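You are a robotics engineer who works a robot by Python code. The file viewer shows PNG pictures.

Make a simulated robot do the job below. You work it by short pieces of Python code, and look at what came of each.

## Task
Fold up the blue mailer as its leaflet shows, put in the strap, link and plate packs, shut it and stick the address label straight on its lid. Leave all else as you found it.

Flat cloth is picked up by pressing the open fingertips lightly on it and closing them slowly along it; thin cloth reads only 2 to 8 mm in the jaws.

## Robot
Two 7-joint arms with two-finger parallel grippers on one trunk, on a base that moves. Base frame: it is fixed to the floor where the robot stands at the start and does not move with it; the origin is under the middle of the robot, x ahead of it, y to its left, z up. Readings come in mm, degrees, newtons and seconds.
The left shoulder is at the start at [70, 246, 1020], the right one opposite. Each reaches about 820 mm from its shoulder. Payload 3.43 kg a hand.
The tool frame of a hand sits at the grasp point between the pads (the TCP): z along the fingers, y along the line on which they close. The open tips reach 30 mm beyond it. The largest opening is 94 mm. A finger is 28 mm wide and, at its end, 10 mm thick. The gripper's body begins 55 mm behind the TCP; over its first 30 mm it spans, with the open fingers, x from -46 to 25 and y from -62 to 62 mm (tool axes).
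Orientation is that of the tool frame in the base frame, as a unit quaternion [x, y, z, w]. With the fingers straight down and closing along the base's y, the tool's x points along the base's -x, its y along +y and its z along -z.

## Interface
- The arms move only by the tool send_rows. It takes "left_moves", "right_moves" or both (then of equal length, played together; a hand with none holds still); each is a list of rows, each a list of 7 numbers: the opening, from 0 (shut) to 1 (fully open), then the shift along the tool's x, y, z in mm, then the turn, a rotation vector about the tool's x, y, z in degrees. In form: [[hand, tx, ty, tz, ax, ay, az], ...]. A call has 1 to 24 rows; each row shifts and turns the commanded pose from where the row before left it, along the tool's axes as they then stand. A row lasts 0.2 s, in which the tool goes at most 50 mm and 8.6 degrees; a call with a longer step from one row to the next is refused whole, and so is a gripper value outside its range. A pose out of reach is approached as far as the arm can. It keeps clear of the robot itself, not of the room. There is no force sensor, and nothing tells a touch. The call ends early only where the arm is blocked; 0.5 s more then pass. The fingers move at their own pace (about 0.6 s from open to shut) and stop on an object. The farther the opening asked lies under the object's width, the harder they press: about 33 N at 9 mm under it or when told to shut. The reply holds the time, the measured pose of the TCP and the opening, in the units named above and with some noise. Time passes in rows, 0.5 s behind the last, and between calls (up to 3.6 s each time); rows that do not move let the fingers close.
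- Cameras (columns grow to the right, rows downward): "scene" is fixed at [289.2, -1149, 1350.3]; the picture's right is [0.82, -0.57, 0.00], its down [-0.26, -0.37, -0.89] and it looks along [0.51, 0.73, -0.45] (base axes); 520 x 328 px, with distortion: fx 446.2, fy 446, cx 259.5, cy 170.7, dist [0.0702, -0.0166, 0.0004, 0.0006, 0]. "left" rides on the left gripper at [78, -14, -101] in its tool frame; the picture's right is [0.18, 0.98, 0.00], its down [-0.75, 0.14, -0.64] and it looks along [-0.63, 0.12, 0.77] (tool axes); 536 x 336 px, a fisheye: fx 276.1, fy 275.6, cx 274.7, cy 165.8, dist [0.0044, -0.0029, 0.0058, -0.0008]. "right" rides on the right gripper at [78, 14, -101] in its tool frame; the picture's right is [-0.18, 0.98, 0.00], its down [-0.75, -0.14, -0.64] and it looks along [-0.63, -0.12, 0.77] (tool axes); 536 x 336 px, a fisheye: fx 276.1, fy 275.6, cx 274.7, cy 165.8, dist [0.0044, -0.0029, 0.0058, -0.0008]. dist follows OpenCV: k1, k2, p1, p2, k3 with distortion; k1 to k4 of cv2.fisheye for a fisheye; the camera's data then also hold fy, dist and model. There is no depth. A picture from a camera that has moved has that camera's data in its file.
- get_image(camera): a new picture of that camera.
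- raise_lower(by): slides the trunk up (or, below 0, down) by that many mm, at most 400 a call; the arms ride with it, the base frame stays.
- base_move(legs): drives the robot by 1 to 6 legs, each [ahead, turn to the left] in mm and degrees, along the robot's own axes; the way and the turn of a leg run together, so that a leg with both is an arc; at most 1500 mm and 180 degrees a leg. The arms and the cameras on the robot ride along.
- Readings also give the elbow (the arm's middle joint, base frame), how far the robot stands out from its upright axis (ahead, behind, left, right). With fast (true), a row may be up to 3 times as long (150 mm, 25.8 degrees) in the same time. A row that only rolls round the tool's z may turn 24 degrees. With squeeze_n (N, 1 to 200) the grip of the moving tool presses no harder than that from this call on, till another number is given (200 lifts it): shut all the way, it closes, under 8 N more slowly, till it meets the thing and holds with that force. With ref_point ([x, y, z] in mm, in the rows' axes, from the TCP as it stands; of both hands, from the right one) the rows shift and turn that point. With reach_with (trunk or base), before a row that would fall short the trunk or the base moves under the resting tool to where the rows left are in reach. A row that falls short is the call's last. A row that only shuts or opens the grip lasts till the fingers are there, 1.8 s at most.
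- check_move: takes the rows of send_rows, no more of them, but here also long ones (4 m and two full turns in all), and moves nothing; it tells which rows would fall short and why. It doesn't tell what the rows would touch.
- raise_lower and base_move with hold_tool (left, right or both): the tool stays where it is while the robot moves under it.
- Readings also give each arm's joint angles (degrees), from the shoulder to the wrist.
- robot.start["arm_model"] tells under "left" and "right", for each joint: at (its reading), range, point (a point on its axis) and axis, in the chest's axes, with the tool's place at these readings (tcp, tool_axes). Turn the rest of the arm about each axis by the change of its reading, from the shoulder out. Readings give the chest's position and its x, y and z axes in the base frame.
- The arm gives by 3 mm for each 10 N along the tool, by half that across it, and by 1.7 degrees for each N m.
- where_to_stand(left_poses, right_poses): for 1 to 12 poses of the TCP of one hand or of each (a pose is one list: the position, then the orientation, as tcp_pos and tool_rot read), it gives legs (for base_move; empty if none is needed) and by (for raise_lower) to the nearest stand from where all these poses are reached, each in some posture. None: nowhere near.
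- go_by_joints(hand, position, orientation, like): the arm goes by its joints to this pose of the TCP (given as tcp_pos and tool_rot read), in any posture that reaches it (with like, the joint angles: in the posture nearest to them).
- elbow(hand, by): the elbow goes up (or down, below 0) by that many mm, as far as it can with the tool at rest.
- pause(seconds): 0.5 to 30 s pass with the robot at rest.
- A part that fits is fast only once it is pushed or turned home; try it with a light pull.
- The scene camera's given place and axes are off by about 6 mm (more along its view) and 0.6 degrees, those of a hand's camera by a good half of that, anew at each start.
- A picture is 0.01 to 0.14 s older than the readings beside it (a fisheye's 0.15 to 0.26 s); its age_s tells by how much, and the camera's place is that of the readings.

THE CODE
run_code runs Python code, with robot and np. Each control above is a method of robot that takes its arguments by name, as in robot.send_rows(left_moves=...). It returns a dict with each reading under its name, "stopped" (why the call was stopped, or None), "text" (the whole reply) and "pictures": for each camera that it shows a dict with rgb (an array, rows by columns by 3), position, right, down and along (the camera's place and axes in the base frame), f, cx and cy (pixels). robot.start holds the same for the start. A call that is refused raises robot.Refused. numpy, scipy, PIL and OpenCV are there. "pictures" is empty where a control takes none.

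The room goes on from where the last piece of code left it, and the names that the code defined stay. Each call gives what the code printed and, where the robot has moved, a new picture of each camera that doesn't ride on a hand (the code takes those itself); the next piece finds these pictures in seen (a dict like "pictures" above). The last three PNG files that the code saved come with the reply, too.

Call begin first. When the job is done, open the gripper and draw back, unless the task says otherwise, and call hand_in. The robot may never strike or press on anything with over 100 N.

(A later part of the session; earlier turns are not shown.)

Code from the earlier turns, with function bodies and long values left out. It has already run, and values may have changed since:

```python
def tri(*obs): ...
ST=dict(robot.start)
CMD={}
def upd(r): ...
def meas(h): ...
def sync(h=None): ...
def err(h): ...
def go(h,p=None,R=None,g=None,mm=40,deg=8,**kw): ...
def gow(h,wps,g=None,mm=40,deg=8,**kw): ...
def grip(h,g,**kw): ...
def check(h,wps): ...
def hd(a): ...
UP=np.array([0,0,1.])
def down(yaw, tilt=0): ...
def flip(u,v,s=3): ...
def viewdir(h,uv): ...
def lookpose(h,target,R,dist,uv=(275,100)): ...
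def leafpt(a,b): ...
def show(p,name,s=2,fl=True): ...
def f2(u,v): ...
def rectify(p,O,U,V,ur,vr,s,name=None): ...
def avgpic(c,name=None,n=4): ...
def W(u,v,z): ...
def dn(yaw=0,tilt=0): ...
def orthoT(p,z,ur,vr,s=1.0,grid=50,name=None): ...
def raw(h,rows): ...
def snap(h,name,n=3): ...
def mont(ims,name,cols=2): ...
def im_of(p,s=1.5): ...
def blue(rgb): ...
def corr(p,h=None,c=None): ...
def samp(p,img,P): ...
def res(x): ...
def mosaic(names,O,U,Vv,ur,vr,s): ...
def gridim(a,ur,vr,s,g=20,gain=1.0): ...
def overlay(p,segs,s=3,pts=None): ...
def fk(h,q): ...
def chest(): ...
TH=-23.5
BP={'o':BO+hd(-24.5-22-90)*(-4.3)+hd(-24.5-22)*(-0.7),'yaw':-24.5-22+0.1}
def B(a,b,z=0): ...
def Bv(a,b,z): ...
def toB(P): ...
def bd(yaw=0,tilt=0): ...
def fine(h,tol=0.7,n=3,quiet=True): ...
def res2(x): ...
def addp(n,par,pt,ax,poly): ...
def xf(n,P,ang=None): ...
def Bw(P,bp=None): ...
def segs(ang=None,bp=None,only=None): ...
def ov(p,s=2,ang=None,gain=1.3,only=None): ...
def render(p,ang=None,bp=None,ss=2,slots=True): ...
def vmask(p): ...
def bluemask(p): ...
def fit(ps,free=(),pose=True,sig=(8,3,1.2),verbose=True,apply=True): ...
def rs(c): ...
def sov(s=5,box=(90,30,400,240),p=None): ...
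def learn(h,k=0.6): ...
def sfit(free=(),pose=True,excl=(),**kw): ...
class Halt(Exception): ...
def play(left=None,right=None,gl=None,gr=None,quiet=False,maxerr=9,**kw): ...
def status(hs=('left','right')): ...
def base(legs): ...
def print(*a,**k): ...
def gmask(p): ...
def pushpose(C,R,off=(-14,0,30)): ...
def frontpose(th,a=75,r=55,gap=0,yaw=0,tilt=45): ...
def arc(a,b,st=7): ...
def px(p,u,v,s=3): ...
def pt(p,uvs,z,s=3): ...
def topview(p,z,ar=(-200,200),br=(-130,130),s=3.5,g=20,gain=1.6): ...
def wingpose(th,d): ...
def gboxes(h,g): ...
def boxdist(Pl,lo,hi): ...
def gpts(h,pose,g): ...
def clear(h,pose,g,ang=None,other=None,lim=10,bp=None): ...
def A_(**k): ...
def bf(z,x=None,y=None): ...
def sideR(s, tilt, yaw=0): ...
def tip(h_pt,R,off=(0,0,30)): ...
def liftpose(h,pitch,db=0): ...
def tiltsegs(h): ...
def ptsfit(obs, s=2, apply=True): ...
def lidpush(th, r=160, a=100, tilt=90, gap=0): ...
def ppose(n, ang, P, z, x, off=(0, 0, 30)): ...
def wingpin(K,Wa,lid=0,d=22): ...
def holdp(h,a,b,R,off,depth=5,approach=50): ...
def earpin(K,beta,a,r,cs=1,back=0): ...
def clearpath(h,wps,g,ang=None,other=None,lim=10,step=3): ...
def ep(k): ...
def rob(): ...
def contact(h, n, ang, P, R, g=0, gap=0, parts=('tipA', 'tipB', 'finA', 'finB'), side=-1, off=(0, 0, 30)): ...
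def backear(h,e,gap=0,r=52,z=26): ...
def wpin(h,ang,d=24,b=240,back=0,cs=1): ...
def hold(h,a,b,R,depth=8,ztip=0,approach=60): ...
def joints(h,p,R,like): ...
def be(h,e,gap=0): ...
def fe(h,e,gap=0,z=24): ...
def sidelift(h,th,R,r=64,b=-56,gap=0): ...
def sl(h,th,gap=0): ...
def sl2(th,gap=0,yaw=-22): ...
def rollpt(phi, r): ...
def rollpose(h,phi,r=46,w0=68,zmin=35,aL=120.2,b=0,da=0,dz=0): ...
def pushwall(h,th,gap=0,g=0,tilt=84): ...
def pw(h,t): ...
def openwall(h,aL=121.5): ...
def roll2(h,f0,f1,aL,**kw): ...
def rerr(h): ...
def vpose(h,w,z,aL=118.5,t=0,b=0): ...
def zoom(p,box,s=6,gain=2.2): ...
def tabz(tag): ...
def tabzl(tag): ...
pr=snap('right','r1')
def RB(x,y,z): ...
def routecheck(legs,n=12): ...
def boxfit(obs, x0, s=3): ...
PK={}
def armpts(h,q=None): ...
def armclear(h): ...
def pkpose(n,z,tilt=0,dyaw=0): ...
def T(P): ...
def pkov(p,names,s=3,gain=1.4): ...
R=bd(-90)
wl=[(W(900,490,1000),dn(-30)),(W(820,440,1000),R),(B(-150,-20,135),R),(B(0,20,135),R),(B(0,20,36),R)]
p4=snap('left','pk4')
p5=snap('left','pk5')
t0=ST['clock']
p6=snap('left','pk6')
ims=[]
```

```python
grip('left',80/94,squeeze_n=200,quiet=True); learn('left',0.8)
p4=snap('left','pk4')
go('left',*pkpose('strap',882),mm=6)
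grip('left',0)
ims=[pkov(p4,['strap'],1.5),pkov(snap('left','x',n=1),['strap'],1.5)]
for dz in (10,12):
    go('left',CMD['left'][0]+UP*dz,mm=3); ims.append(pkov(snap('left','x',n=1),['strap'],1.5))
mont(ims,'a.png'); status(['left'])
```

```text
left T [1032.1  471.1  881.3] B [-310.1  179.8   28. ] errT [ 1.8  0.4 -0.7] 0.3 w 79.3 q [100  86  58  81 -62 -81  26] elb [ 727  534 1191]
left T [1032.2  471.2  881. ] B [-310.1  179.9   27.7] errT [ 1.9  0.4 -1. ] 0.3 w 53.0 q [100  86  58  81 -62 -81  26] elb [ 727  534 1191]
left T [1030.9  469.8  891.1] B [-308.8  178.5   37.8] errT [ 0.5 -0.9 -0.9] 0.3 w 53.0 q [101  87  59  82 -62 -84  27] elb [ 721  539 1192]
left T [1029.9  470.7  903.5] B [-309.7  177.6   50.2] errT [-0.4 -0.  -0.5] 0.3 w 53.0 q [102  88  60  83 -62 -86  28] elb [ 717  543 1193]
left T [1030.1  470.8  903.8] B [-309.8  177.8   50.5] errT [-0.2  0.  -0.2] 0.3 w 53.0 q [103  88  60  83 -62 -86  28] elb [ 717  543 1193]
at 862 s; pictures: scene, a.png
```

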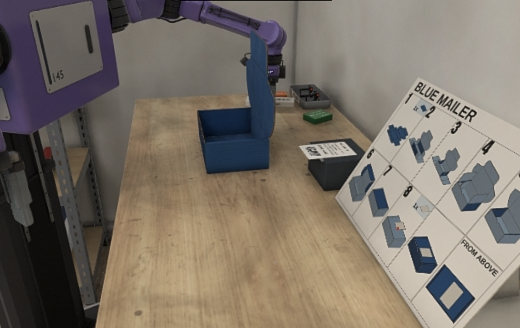

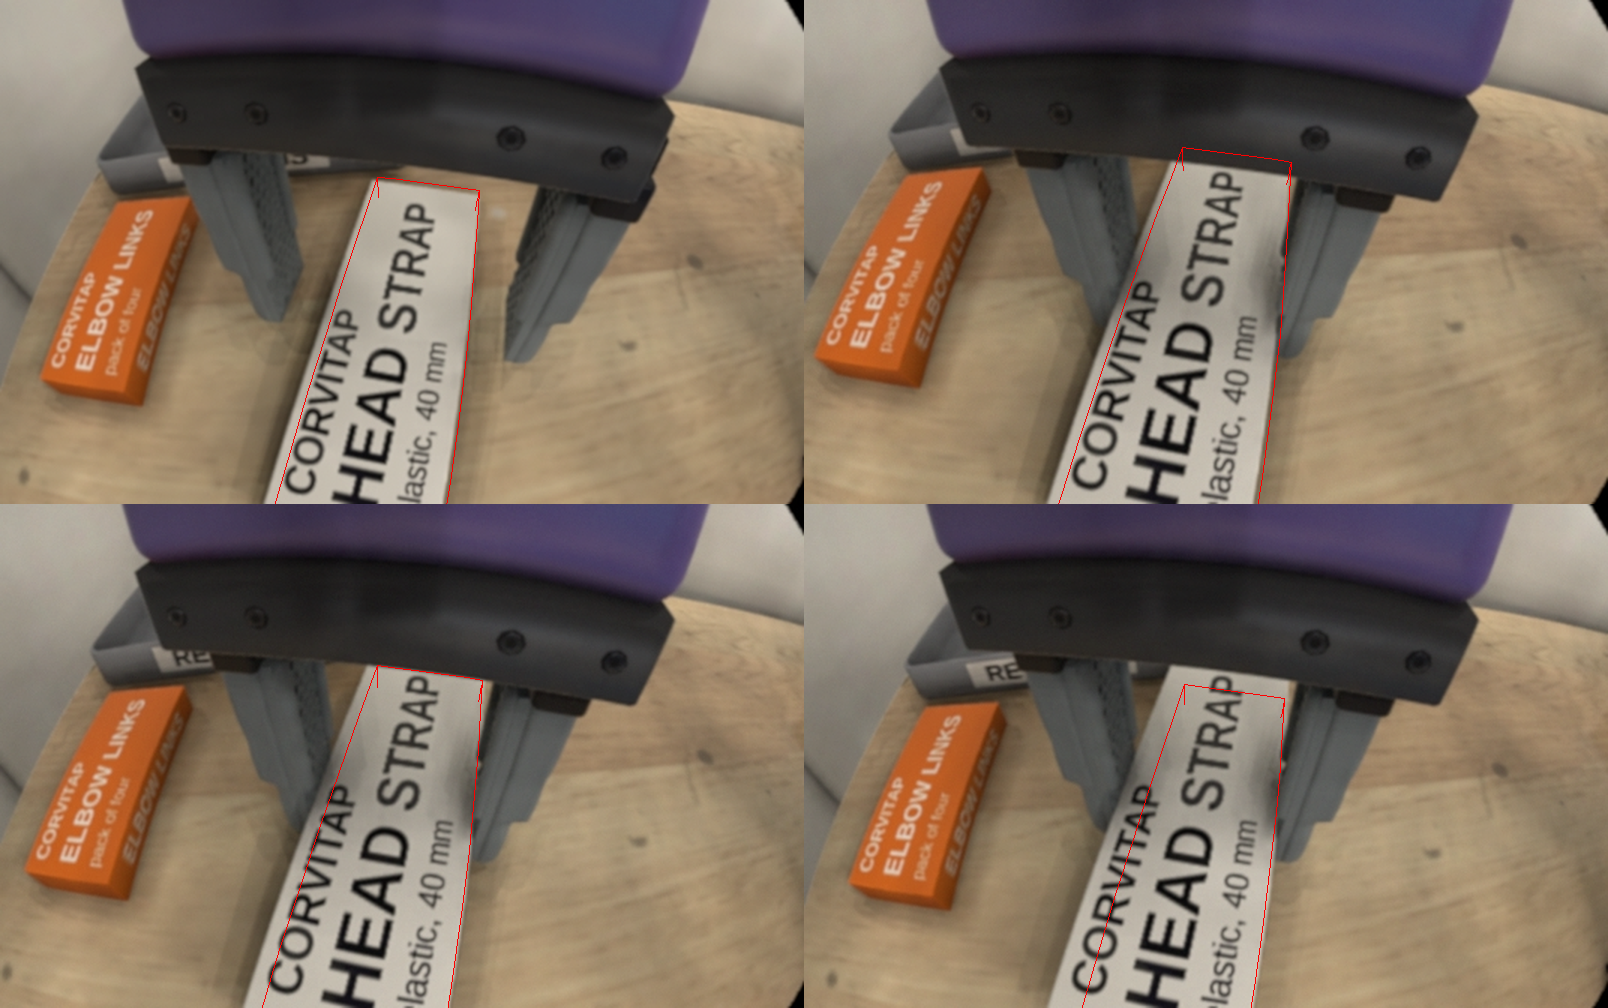

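```python
R=bd(-90)
gow('left',[(W(900,490,905),dn(-30)),(W(830,440,905),R)],mm=25,deg=6)
assert 51<ST['left_grip_width']<55
gow('left',[(W(830,440,990),R),(B(-150,-15,137),R),(B(0,10,137),R)],mm=25); learn('left',0.9)
pl=snap('left','l1'); ov(pl,3,gain=1.6).save('a.png'); print(armclear('left'))
```

```text
left T [831.3 439.5 903.3] B [-280.1  -21.3   50. ] errT [ 1.3 -0.5 -1.7] 0.5 w 53.0 q [100 126  63 130 -78 -95 -30] elb [ 534  580 1165]
left T [866.8 158.  988.3] B [  1.7  12.  135. ] errT [ 2.  -1.7 -2. ] 0.5 w 53.0 q [  93   70   83  128  -59 -104   25] elb [ 787  483 1202]
{'lid': 120, 'tuck': 76}
at 870 s; pictures: scene, a.png
```

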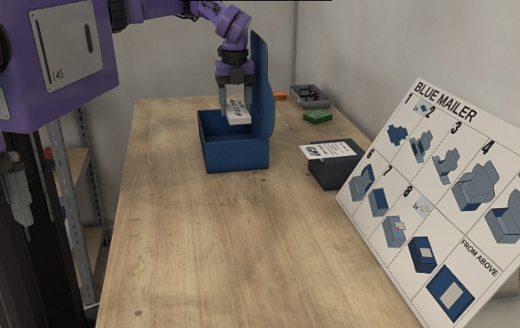

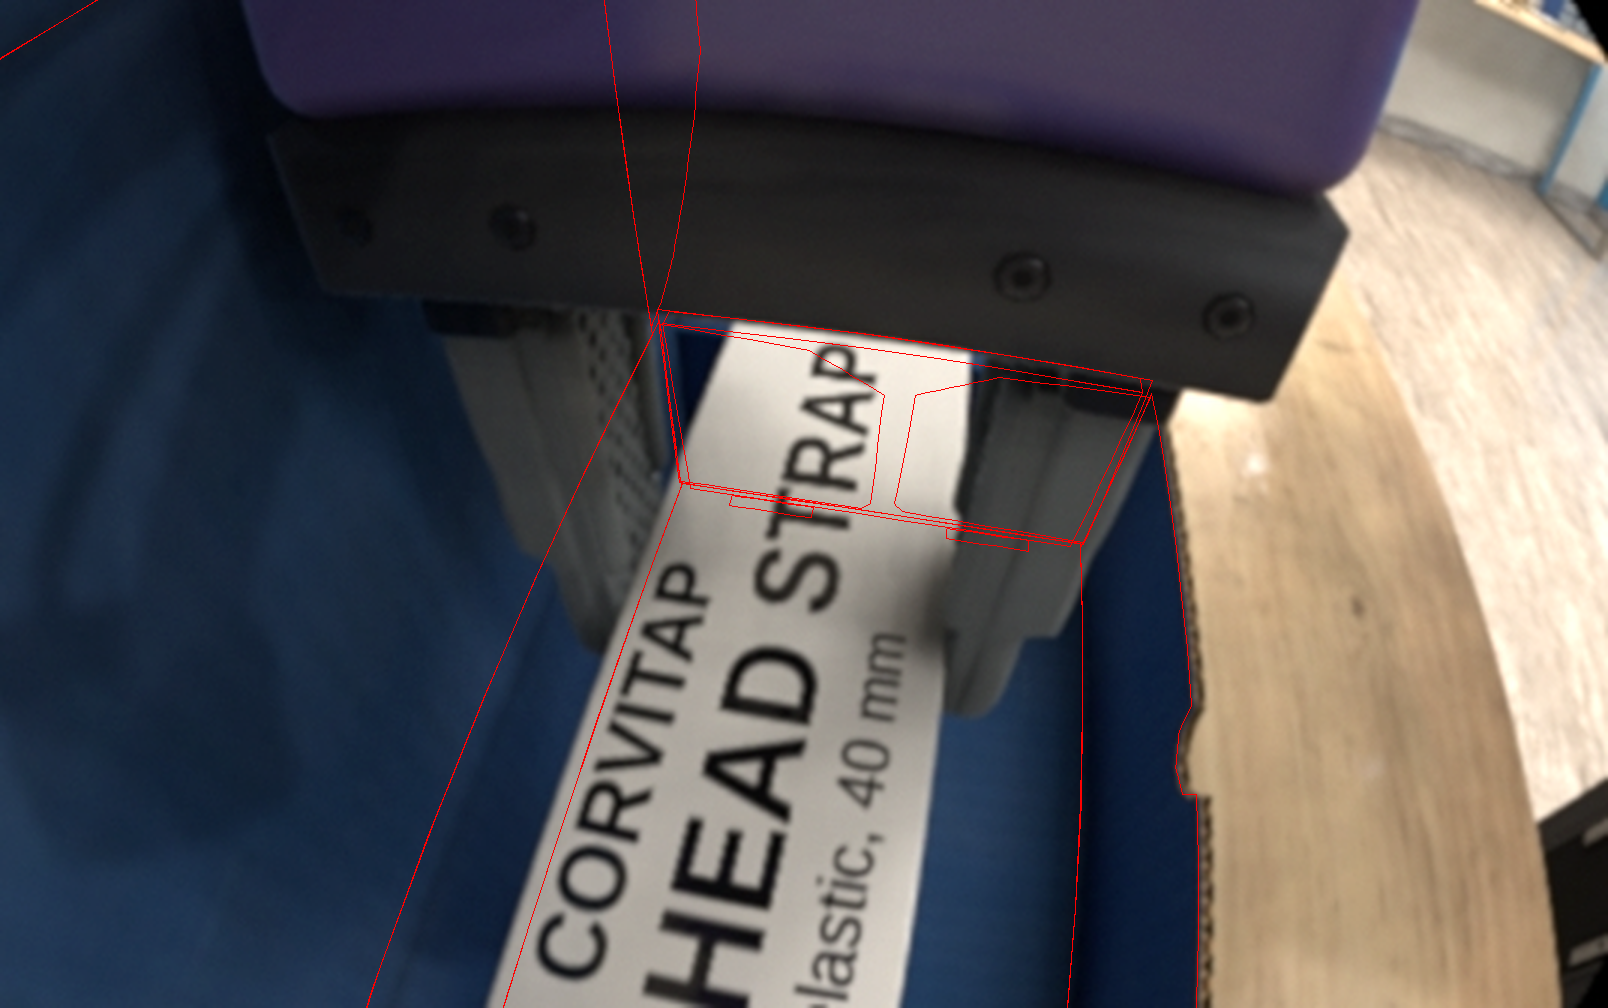

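```python
BP['o']=BP['o']+Bv(0,-3,0)
go('left',B(0,8,60),mm=15); learn('left',0.8)
go('left',B(0,8,31),mm=6)
grip('left',66/94)
go('left',B(0,2,100),mm=15,quiet=True)
go('left',B(-10,-20,135),g=1,quiet=True)
pl=snap('left','l1'); ov(pl,2,gain=1.6).save('a.png')
```

```text
left T [858.7 158.7 914.2] B [ 1.   6.9 60.9] errT [-1.1 -1.   0.9] 0.0 w 53.0 q [ 85  69  77 126 -74 -93  22] elb [ 793  478 1182]
left T [858.6 161.1 884.2] B [-1.4  6.8 30.9] errT [-1.2  1.4 -0.1] 0.0 w 53.0 q [ 82  68  75 124 -79 -88  20] elb [ 794  472 1175]
left T [858.8 159.9 885. ] B [-0.2  7.  31.7] errT [-1.   0.2  0.7] 0.0 w 66.2 q [ 83  68  75 124 -79 -88  20] elb [ 794  472 1175]
at 877 s; pictures: scene, a.png
```

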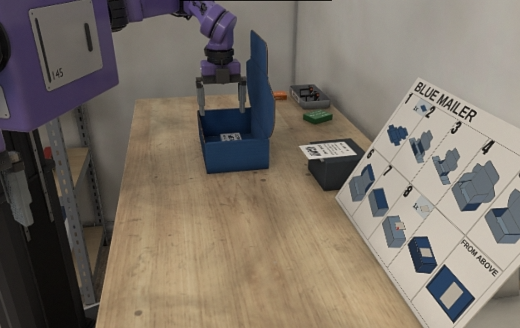

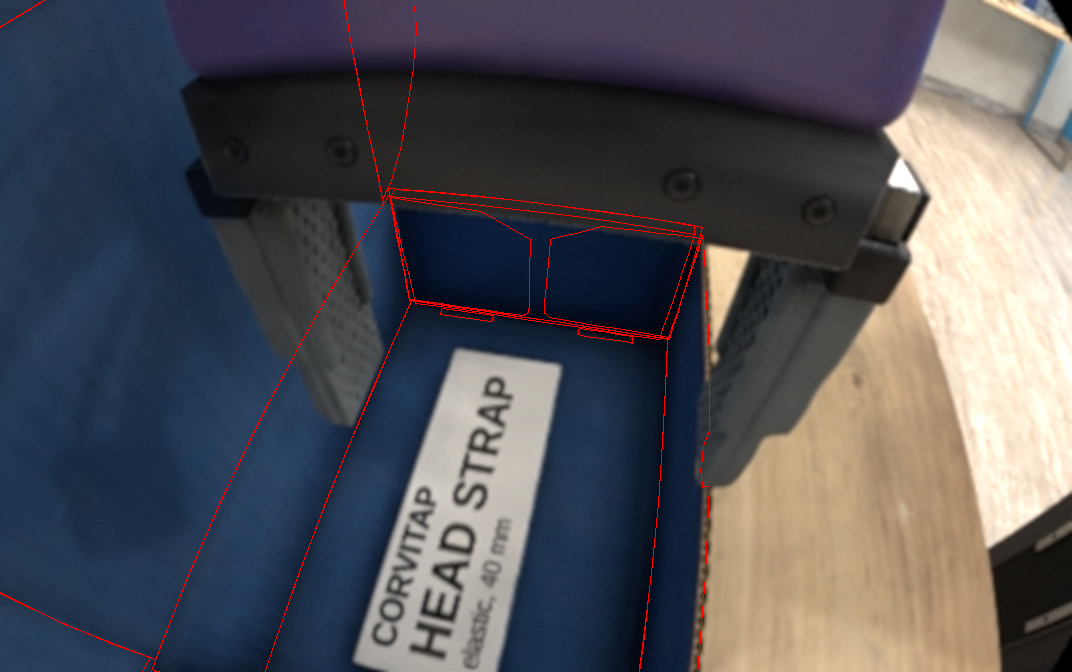

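```python
print(pt(pl,[(455,349),(562,365),(354,660)],14,s=2))
go('left',B(0,-40,110),g=0,quiet=True)
go('left',B(0,-40,50),mm=20,quiet=True); learn('left',0.8)
go('left',B(0,-40,34),mm=8,quiet=True)
go('left',B(0,7,34),mm=7)
go('left',B(0,-10,50),mm=10,quiet=True)
go('left',B(-10,-20,135),quiet=True); grip('left',1,quiet=True)
pl=snap('left','l1'); ov(pl,2,gain=1.6).save('a.png')
wl=[(B(-150,-20,140),None),(W(830,440,1000),dn(-60)),(W(960,560,980),dn(-10)),pkpose('link',930),pkpose('link',882)]
print(check('left',wl)['text']); clearpath('left',wl,1,lim=15,step=2)
```

```text
[[ 77.6  35.8  14. ]
 [ 78.2 -20.2  14. ]
 [-82.7  35.1  14. ]]
left T [858.7 161.1 889.3] B [-1.4  6.9 36. ] errT [-0.1  1.4  2. ] 0.1 w 0.3 q [ 87  68  73 125 -77 -89  20] elb [ 791  475 1175]
every row is in reach
  row 19 / 20 table-tipA:2 table-tipB:2
at 885 s; pictures: scene, a.png
```

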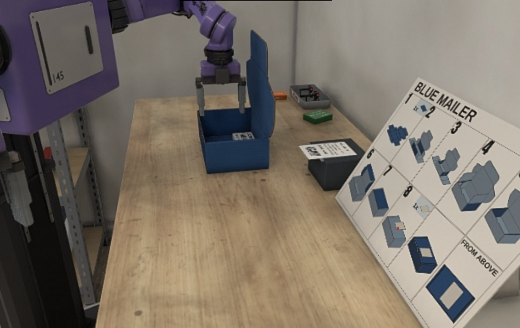

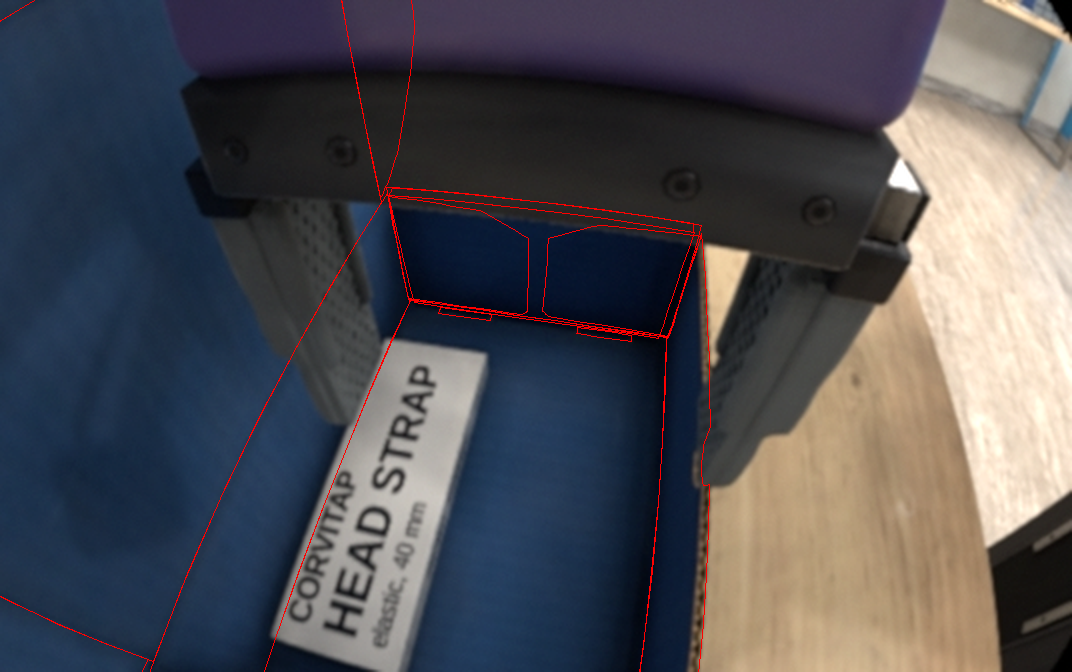

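```python
print(pt(pl,[(385,338),(487,354),(271,637)],14,s=2))
gow('left',wl[:4]); learn('left',0.9)
go('left',*pkpose('link',903),g=78/94,mm=15); learn('left',0.8)
p4=snap('left','pk4'); pkov(p4,PK,2).save('a.png')
```

```text
[[ 77.1  74.1  14. ]
 [ 77.2  17.9  14. ]
 [-84.5  71.7  14. ]]
left T [1057.2  602.9  934.6] B [-441.6  208.9   81.3] errT [-0.6  0.2  4.6] 0.7 w 94.1 q [ 93  83  71  52 -52 -93  16] elb [ 738  530 1192]
left T [1062.3  602.2  901.2] B [-440.9  214.    47.9] errT [ 4.5 -0.4 -1.8] 0.1 w 78.3 q [ 88  80  68  49 -49 -86  12] elb [ 750  519 1185]
at 891 s; pictures: scene, a.png
```

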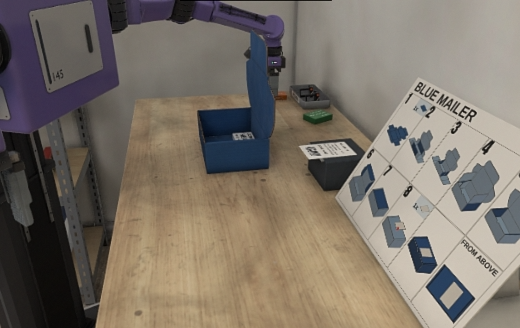

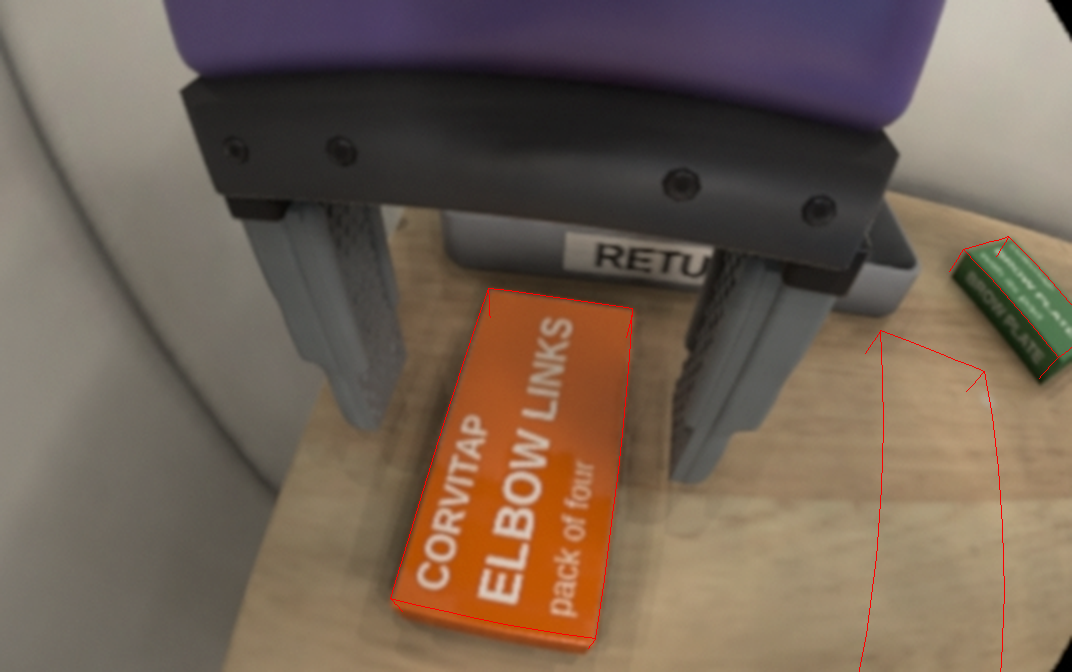

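```python
go('left',*pkpose('link',883),mm=6)
grip('left',0); wpk=ST['left_grip_width']
off=W(PK['link'][0],PK['link'][1],0)-meas('left')[0]*[1,1,0]; offx=meas('left')[1].inv().apply(off)[0]; print('offset along tool x',offx)
go('left',CMD['left'][0]+UP*22,mm=5); upd(robot.pause(seconds=0.5)); assert abs(ST['left_grip_width']-wpk)<1.5
R=bd(-90)
gow('left',[(W(950,540,906),dn(-25)),(W(830,440,906),R)],mm=25,deg=6); assert abs(ST['left_grip_width']-wpk)<1.5
gow('left',[(W(830,440,990),R),(B(-150,-26,137),R),(B(-44+offx,-26,130),R)],mm=25); learn('left',0.9)
pl=snap('left','l1'); ov(pl,2,gain=1.6).save('a.png')
```

```text
left T [1057.2  602.5  881.9] B [-441.3  209.    28.6] errT [-0.6 -0.1 -1.1] 0.2 w 78.3 q [ 86  80  67  48 -48 -82  10] elb [ 750  518 1181]
left T [1057.4  602.6  881.7] B [-441.4  209.1   28.4] errT [-0.4 -0.  -1.3] 0.2 w 48.0 q [ 86  80  67  48 -48 -82  10] elb [ 750  518 1181]
offset along tool x -0.39490565575026404
left T [1058.4  602.7  904.3] B [-441.5  210.2   51. ] errT [ 0.6  0.1 -0.7] 0.2 w 48.0 q [ 90  82  67  51 -50 -86  13] elb [ 744  524 1187]
left T [829.9 439.6 905.1] B [-280.2  -19.6   51.8] errT [-0.1 -0.4 -0.9] 0.3 w 48.0 q [ 91 125  69 130 -78 -90 -31] elb [ 540  584 1190]
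left T [823.  205.5 981.4] B [-46.1 -28.4 128.1] errT [-2.4  1.7 -1.9] 0.3 w 48.0 q [  85   84   90  140  -62 -105   24] elb [ 736  529 1190]
at 903 s; pictures: scene, a.png
```

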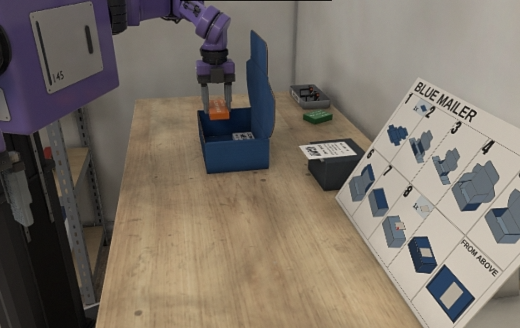

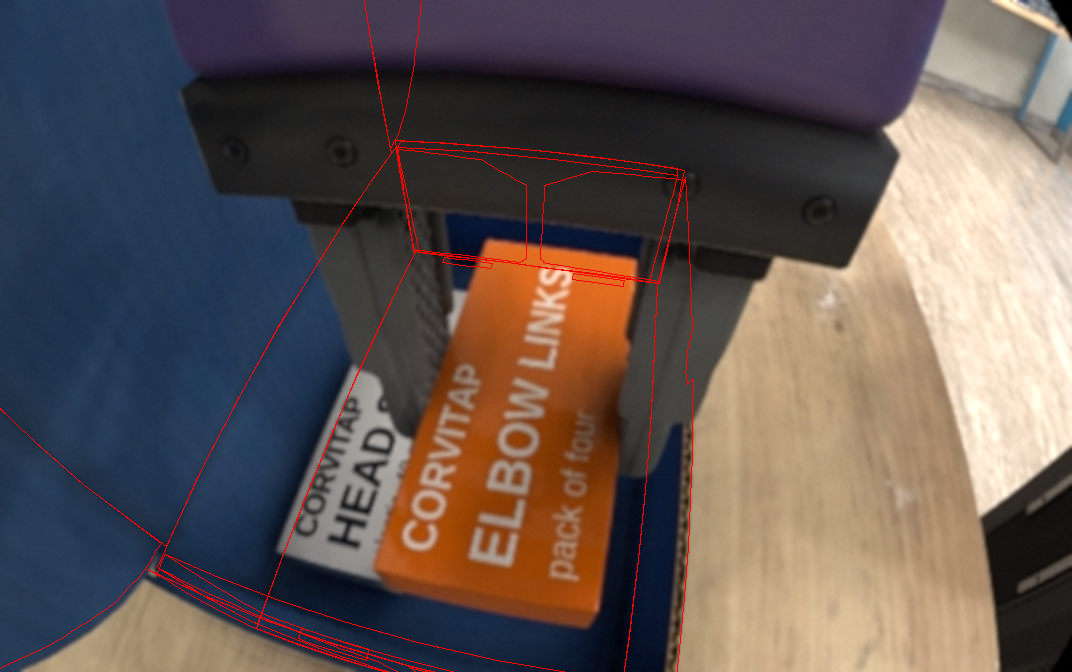

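```python
go('left',B(-44,-25,60),mm=15); learn('left',0.8)
go('left',B(-44,-25,31.5),mm=6)
grip('left',57/94)
go('left',B(-44,-25,135),mm=15,quiet=True); grip('left',1,quiet=True)
pl=snap('left','l1'); ov(pl,2,gain=1.6).save('a.png')
wl=[(B(-150,-20,140),None),(W(830,440,1000),dn(-60)),(W(1000,500,990),dn(0)),(W(1100,450,970),dn(20))]
print(check('left',wl+[pkpose('plate',950),pkpose('plate',882)])['text']); clearpath('left',wl+[pkpose('plate',950)],1,lim=25,step=2)
gow('left',wl); print(armclear('left'))
```

```text
left T [827.9 202.2 911.7] B [-42.8 -23.5  58.4] errT [ 1.5 -1.2 -1.6] 0.0 w 48.0 q [ 78  80  83 136 -78 -94  20] elb [ 748  521 1180]
left T [826.  204.  885.9] B [-44.6 -25.5  32.6] errT [-0.5  0.6  1.1] 0.0 w 48.0 q [ 76  79  80 134 -83 -89  19] elb [ 749  518 1171]
left T [826.  204.  885.7] B [-44.6 -25.5  32.4] errT [-0.5  0.6  0.9] 0.2 w 56.9 q [ 76  79  80 134 -83 -89  19] elb [ 752  516 1172]
every row is in reach
  row 20 / 21 wall-wrist:34
left T [1098.5  448.4  972.8] B [-286.8  249.   119.5] errT [-1.5 -1.6  2.8] 0.4 w 94.0 q [  83   75   94   66  -57 -104   67] elb [ 770  501 1183]
{}
at 913 s; pictures: scene, a.png
```

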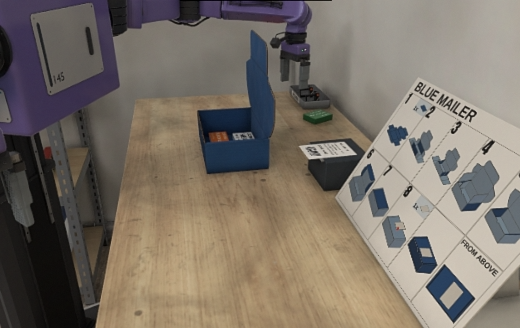

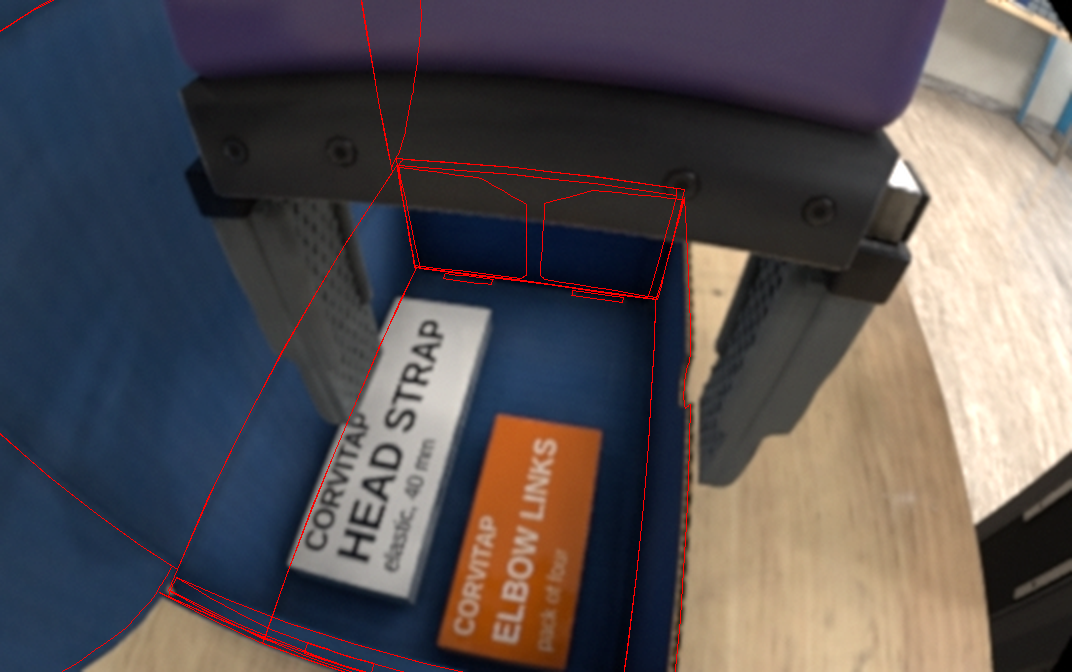

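```python
print(pt(pl,[(497,415),(602,431),(437,648),(565,668)],15,s=2))
go('left',*pkpose('plate',960,tilt=8)); print(armclear('left')); learn('left',0.9)
p4=snap('left','pk4')
go('left',*pkpose('plate',915,tilt=8),g=84/94,mm=15); print(armclear('left')); learn('left',0.8)
p5=snap('left','pk5'); mont([pkov(p4,['plate'],1.5),pkov(p5,['plate'],1.5)],'a.png')
```

```text
[[ 11.5  -1.5  15. ]
 [ 11.7 -51.5  15. ]
 [-99.9  -1.4  15. ]
 [-97.9 -51.1  15. ]]
left T [1162.5  353.   959.7] B [-190.9  312.2  106.4] errT [ 1.5 -1.3 -0.3] 0.1 w 94.0 q [ 80  59  97  57 -70 -96  77] elb [ 815  436 1176]
{'Wl': 129}
left T [1159.4  354.1  913.9] B [-192.   309.1   60.6] errT [-1.6 -0.2 -1.1] 0.2 w 83.8 q [ 76  58  94  56 -72 -89  74] elb [ 817  436 1163]
{'Wl': 106}
at 917 s; pictures: scene, a.png
```

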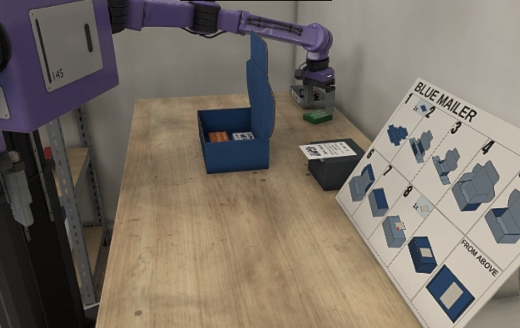

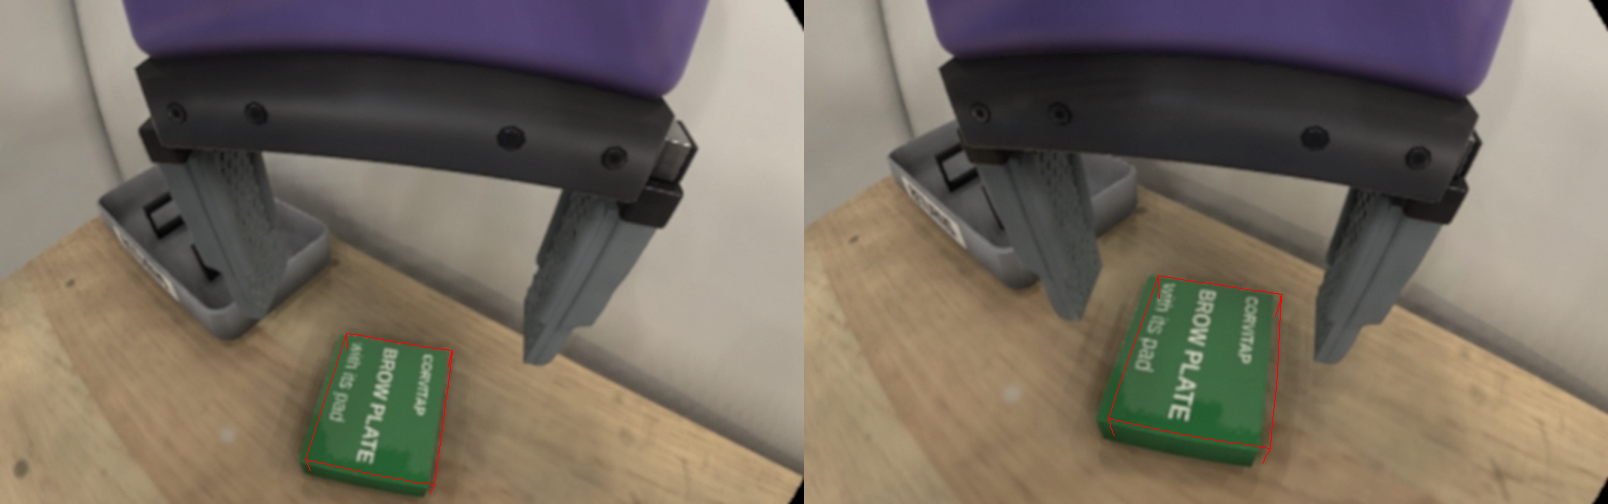

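```python
PK['plate']=boxfit([(p5,(1150-804,275),(1,1,1)),(p5,(1275-804,292),(1,-1,1)),(p5,(1098-804,418),(-1,1,1)),(p5,(1261-804,447),(-1,-1,1)),(p5,(1253-804,465),(-1,-1,0)),(p5,(1103-804,438),(-1,1,0)),(p4,(343,333),(1,1,1)),(p4,(449,350),(1,-1,1)),(p4,(300,460),(-1,1,1)),(p4,(430,484),(-1,-1,1))],PK['plate'],s=1.5)
P,R=pkpose('plate',853.8,tilt=8); P=P-R.apply([0,0,30])
go('left',P+UP*14,R,mm=10); go('left',P,R,mm=6); print(armclear('left'))
grip('left',0); wpk=ST['left_grip_width']
go('left',CMD['left'][0]+UP*22,mm=5); upd(robot.pause(seconds=0.5)); assert abs(ST['left_grip_width']-wpk)<1.5
R=bd(-90,8)
wl=[(W(1090,430,915),dn(15,8)),(W(990,490,910),dn(-15,8)),(W(830,450,910),R)]
gow('left',wl,mm=25,deg=6); assert abs(ST['left_grip_width']-wpk)<1.5
gow('left',[(W(830,440,990),R),(B(-150,-26,137),R),(B(54,-26,130),R)],mm=25); learn('left',0.9)
pl=snap('left','l1'); ov(pl,2,gain=1.6).save('a.png')
```

```text
[1158.6  356.3   25.2   74.6   57.7   17.5] rms 0.56
left T [1153.   354.6  899.6] B [-192.6  302.8   46.3] errT [-1.8  0.1  2.1] 0.2 w 83.8 q [ 75  59  93  57 -72 -86  74] elb [ 817  437 1156]
left T [1155.5  355.9  884.9] B [-193.8  305.3   31.6] errT [0.7 1.4 1.4] 0.2 w 83.8 q [ 73  58  95  55 -74 -85  72] elb [ 814  432 1150]
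{'lid': 130, 'Wl': 89}
left T [1155.8  355.6  885. ] B [-193.5  305.5   31.7] errT [1.  1.  1.5] 0.2 w 55.7 q [ 73  58  95  55 -74 -85  73] elb [ 814  432 1150]
left T [1156.1  354.4  909.8] B [-192.3  305.8   56.5] errT [ 1.3 -0.2  4.3] 0.2 w 55.7 q [ 76  59  95  57 -72 -88  75] elb [ 816  439 1162]
left T [830.2 448.5 912.5] B [-289.   -19.3   59.2] errT [ 0.2 -1.5  2.5] 0.3 w 55.7 q [ 76 125  79 126 -68 -75 -46] elb [ 543  581 1233]
left T [827.5 105.3 989.3] B [ 54.1 -24.7 136. ] errT [ 1.3 -0.1  6. ] 0.3 w 55.7 q [  74   65  102  132  -65 -102   32] elb [ 798  466 1165]
at 932 s; pictures: scene, a.png
```

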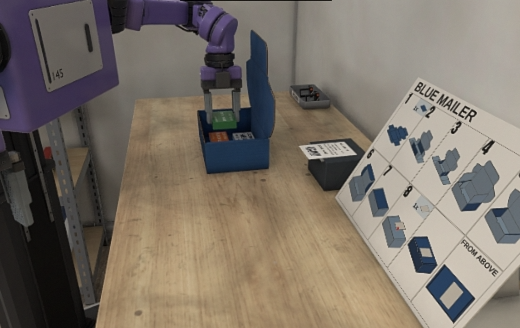

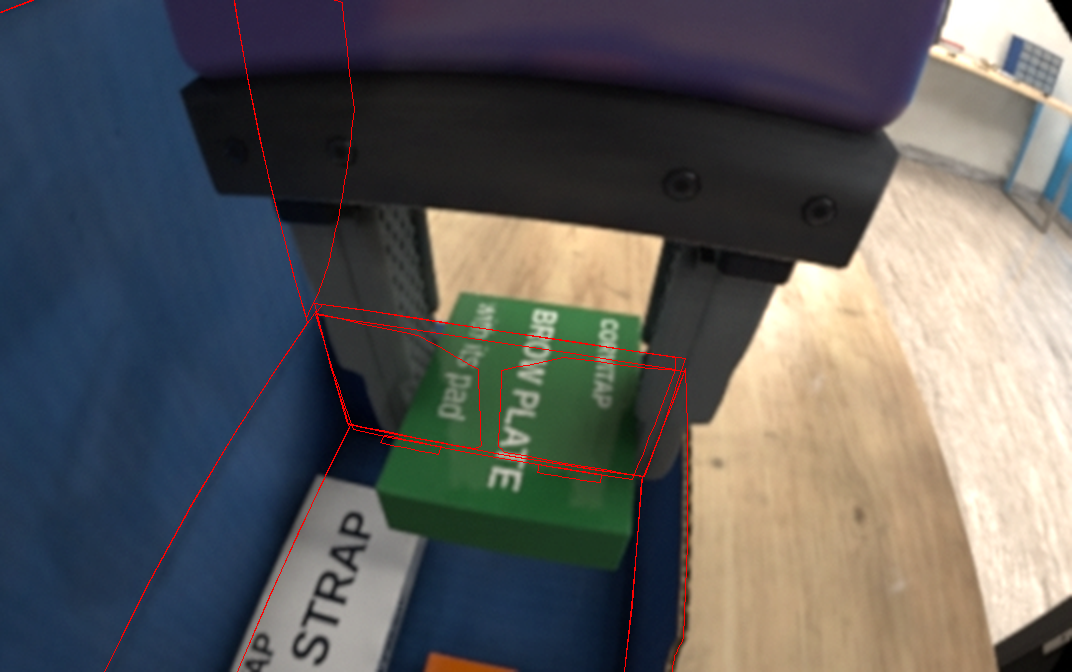

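```python
go('left',B(53,-27,60),mm=15); learn('left',0.8)
go('left',B(53,-27,34),mm=6)
grip('left',63/94)
go('left',B(53,-27,135),mm=15,quiet=True); grip('left',1,quiet=True)
go('left',B(-10,-40,165),bd(-20,12))
pl=snap('left','l1'); ov(pl,3,gain=1.6).save('a.png')
```

```text
left T [824.2 104.4 911.7] B [ 55.  -28.   58.4] errT [-1.  -2.  -1.6] 0.1 w 55.7 q [ 62  64  99 129 -82 -92  27] elb [ 789  461 1137]
left T [825.9 106.  888.4] B [ 53.4 -26.3  35.1] errT [ 0.7 -0.4  1.1] 0.4 w 55.7 q [ 60  63  98 128 -86 -90  26] elb [ 790  461 1126]
left T [825.3 106.6 885.7] B [ 52.8 -26.9  32.4] errT [ 0.1  0.2 -1.6] 0.4 w 62.9 q [ 60  63  98 128 -86 -89  26] elb [ 788  464 1125]
Traceback (most recent call last):
  File "code173", line 5, in <module>
    go('left',B(-10,-40,165),bd(-20,12))
    ~~^^^^^^^^^^^^^^^^^^^^^^^^^^^^^^^^^^
  File "code4", line 58, in go
    return play(**{h:path(h,[(p,R)],mm,deg),'g'+h[0]:g},**kw)
  File "code38", line 17, in play
    if not t.startswith('every'): raise Halt(t)
                                  ^^^^^^^^^^^^^
Halt: left hand would fall short: row 7, 8, 9 (row 7: joint 4 at its end (1 is at the shoulder); short by 5.0 mm and 4.0 degrees; the last pose is in reach with the trunk moved by -100.0 mm; with reach_with the robot looks for a place from which the rows are in reach)
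at 938 s; pictures: scene
```

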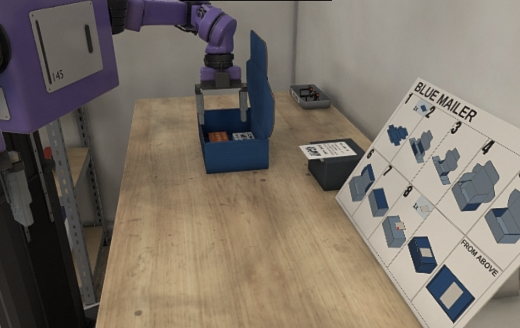

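```python
r=robot.base_move(legs=[[0,26]],hold_tool='left'); upd(r); sync(); print(r['stopped'],rob(),ST['robot x, y, heading'][2]-TH)
go('left',B(-10,-35,165),bd(-10,10))
pl=snap('left','l1'); ov(pl,3,gain=1.6).save('a.png'); status()
```

```text
None [398.8  98.3   0. ] 2.6000000000000014
left T [ 816.4  169.3 1017.4] B [-10.  -35.3 164.1] errT [-0.3 -0.1 -0.9] 0.1 w 93.9 q [  91   36   89  120  -66 -104  106] elb [ 709  502 1208]
left T [ 816.4  169.2 1017.6] B [ -9.8 -35.4 164.3] errT [-0.4 -0.2 -0.7] 0.3 w 93.9 q [  91   36   89  120  -66 -104  105] elb [ 709  502 1208]
right T [ 717.  -360.8 1069.4] B [ 519.4 -139.   216.1] errT [-0.1 -0.  -0.1] 0.2 w 93.8 q [ 125  117   74  129  -33 -146   97] elb [ 411 -417 1135]
at 946 s; pictures: scene, a.png
```

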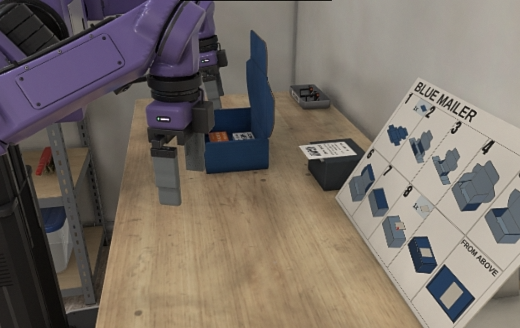

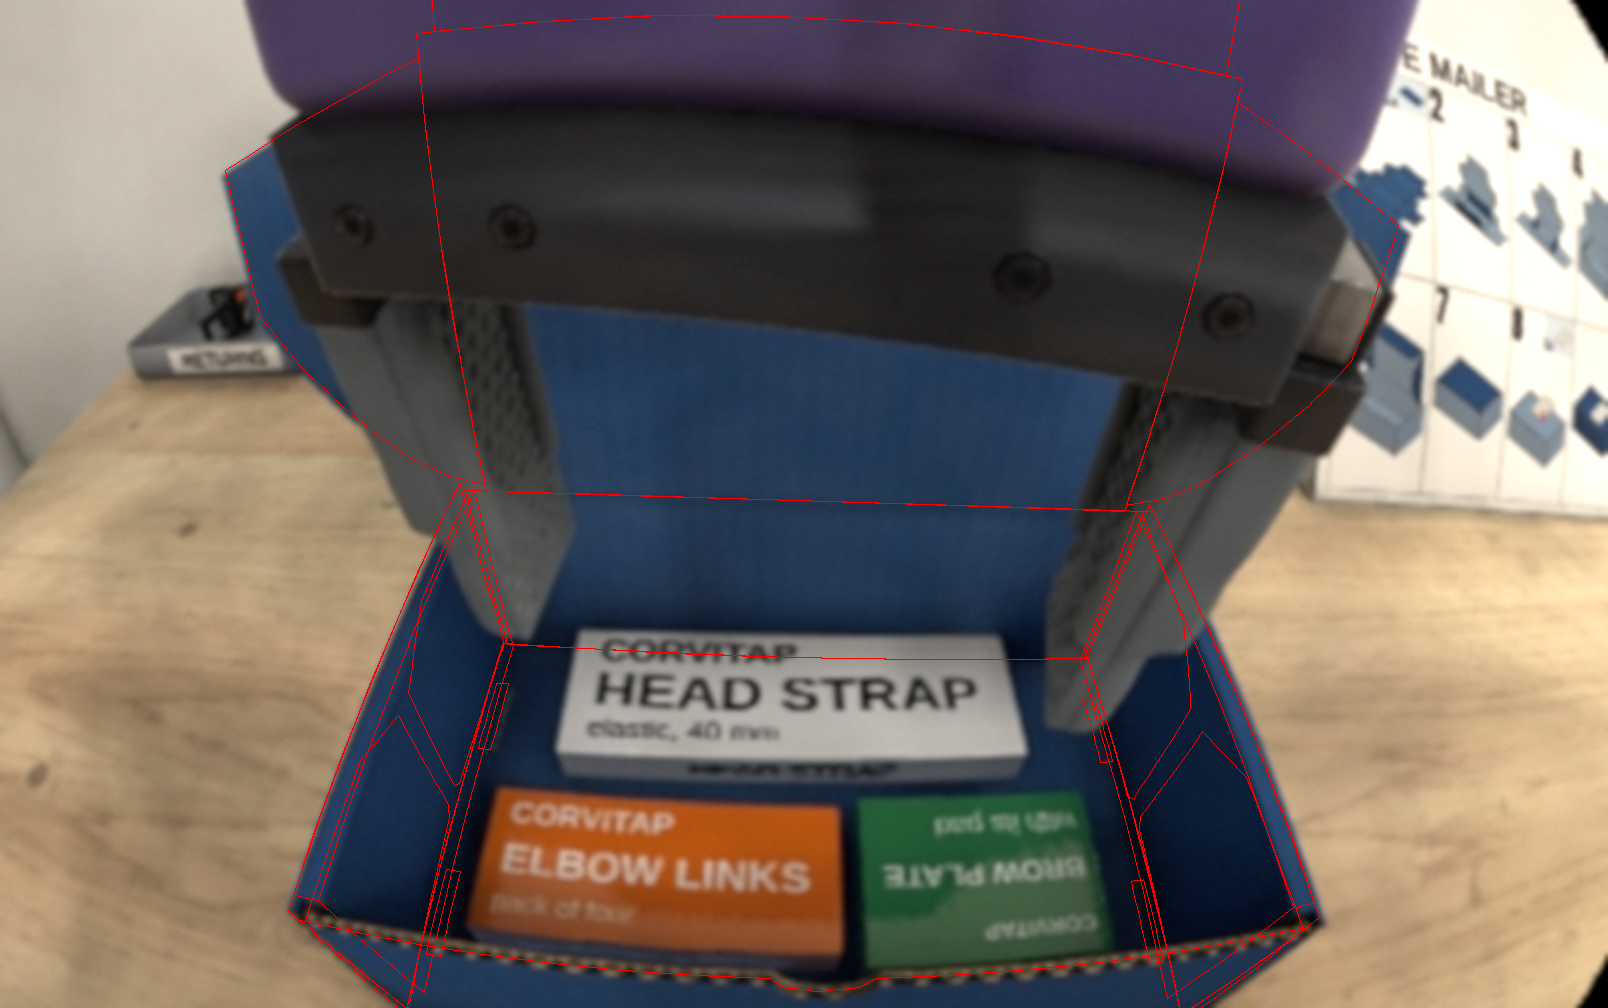

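```python
go('left',B(-150,-20,170),bd(0,5))
wl=[(W(740,-250,1100),dn(0,20)),(B(230,-120,260),bd(45,50))]
print(check('right',wl)['text']); clearpath('right',wl,1,lim=20,other=(meas('left'),1))
gow('right',wl)
pr=snap('right','r1'); pl=snap('left','l1')
mont([ov(pl,1.5,gain=1.5),ov(pr,1.5)],'a.png')
```

```text
left T [ 827.6  308.7 1020.7] B [-149.3  -23.   167.4] errT [-3.  -0.7 -2.6] 0.4 w 93.9 q [  92   60   90  123  -59 -107   96] elb [ 625  588 1207]
right hand would fall short: row 1, 2 (row 1: joint 4 at its end (1 is at the shoulder); short by 28.0 mm and 7.0 degrees; the last pose is in reach with the trunk moved by -200.0 mm; with reach_with the robot looks for a place from which the rows are in reach)
Traceback (most recent call last):
  File "code175", line 4, in <module>
    gow('right',wl)
    ~~~^^^^^^^^^^^^
  File "code4", line 60, in gow
    return play(**{h:path(h,wps,mm,deg),'g'+h[0]:g},**kw)
  File "code38", line 17, in play
    if not t.startswith('every'): raise Halt(t)
                                  ^^^^^^^^^^^^^
Halt: right hand would fall short: row 4, 5, 6, 7, 8, 9, 10, 11 (row 4: joint 4 at its end (1 is at the shoulder); short by 28.0 mm and 7.0 degrees; the last pose is in reach with the trunk moved by -200.0 mm; with reach_with the robot looks for a place from which the rows are in reach)
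at 947 s; pictures: scene
```

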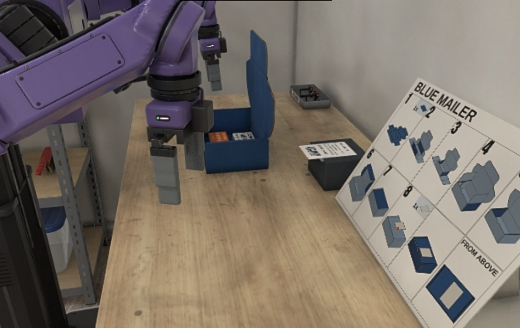

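```python
def tuckpin(tau,a=25,r=42,back=0,cs=1):
    return ppose('tuck',A_(tuck=tau),(a,304.2+r+back,-1.4),(0,-1,0),(cs,0,0))
def wingpin(h,w,lam,back=0,d=40,s_=97,gam=45,tuck=65):
    s=1 if h=='right' else -1; c,sn=np.cos(np.radians(gam)),np.sin(np.radians(gam))
    return ppose('W'+h[0],A_(**{'W'+h[0]:w,'lid':lam}),(s*(109.5+d+back*c),155.2+s_+back*sn,-1.4),(-s*c,-sn,0),(-s*sn,c,0))
PR=[tuckpin(0,back=50)]+[tuckpin(t) for t in (0,35,70,105)]+[tuckpin(65,back=45)]+[wingpin('right',0,0,50)]+[wingpin('right',w,0) for w in (0,50,100)]+[wingpin('right',98,l) for l in (25,50)]+[wingpin('right',92,50,45)]
PL=[(B(-116,0,110),bd(0))]+[wingpin('left',0,0,50)]+[wingpin('left',w,0) for w in (0,50,100)]+[wingpin('left',98,l) for l in (25,50)]+[wingpin('left',92,50,45)]
def dists(u,v,hdg,zc):
    out=[]
    for s,Ps in((-1,PR),(1,PL)):
        sh=W(u,v,zc)+hd(TH+hdg)*70+hd(TH+hdg+90)*246*s
        out.append([int(np.linalg.norm(p-R.apply([0,0,190])-sh)) for p,R in Ps])
    return out
for st_ in ((399,98,2.6,1199),(399,98,2.6,1258),(360,96,2.6,1199),(360,96,2.6,1258),(380,97,6,1258)): print(st_,dists(*st_))
for w,l in ((0,0),(50,0),(100,0),(98,25),(92,50)):
    for tk in (55,75): print(w,l,tk,clear('right',wingpin('right',w,l),0.07,A_(Wr=w,Wl=w,lid=l,tuck=tk),other=(wingpin('left',w,l),.07),lim=16))
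for t in (0,50,105): print(t,clear('right',tuckpin(t),0.07,A_(tuck=t),other=((B(-116,0,110),bd(0)),0),lim=16))
```

```text
(399, 98, 2.6, 1199) [[573, 557, 427, 348, 384, 330, 453, 451, 308, 341, 299, 358, 336], [402, 493, 484, 323, 298, 245, 313, 291]]
(399, 98, 2.6, 1258) [[556, 545, 417, 356, 414, 331, 454, 457, 316, 349, 327, 402, 383], [413, 494, 489, 331, 307, 279, 362, 345]]
(360, 96, 2.6, 1199) [[606, 591, 458, 374, 406, 354, 492, 490, 347, 373, 324, 375, 349], [440, 531, 522, 362, 334, 275, 333, 307]]
(360, 96, 2.6, 1258) [[590, 579, 448, 382, 435, 355, 493, 496, 354, 379, 350, 417, 395], [449, 532, 527, 369, 342, 306, 379, 358]]
(380, 97, 6, 1258) [[558, 547, 418, 356, 414, 331, 460, 462, 320, 350, 327, 401, 382], [445, 526, 521, 363, 338, 303, 378, 357]]
0 0 55 Wr-tipB:2
0 0 75 Wr-tipB:2
50 0 55 Wr-tipA:2
50 0 75 Wr-tipA:2
100 0 55 Wr-tipA:2
100 0 75 tuck-finB:12 tuck-body:6 Wr-tipA:2
98 25 55 Wr-tipB:2
98 25 75 tuck-finB:13 tuck-body:7 Wr-tipB:2
92 50 55 F-finA:12 Fer-finA:14 Wr-finB:2 Sr-finA:9 Pr-finA:8 Ir-finA:9
92 50 75 F-finA:12 tuck-finB:15 tuck-body:12 Fer-finA:14 Wr-finB:2 Sr-finA:9 Pr-finA:8 Ir-finA:9
0 tuck-tipB:2
50 tuck-tipB:2
105 tuck-tipB:2
at 947 s; pictures: none, as the robot has not moved
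```

```python
upd(robot.raise_lower(by=55)); sync(); base([[-25,0]])
wl=[(W(800,-250,1100),dn(10,10)),(B(240,-40,230),bd(60,35))]
print(check('right',wl)['text']); clearpath('right',wl,1,lim=20,other=(meas('left'),1))
gow('right',wl)
pr=snap('right','r1'); pl=snap('left','l1')
mont([ov(pl,1.5,gain=1.5),ov(pr,1.5)],'a.png')
```

```text
None robot [374.5  98.2] 2.3
every row is in reach
right T [ 813.7  -77.6 1082.2] B [236.9 -40.  228.9] errT [ 0.   3.1 -1.1] 0.4 w 93.8 q [133  79  43 134 -68 -54   6] elb [ 541 -422 1290]
at 954 s; pictures: scene, a.png
```

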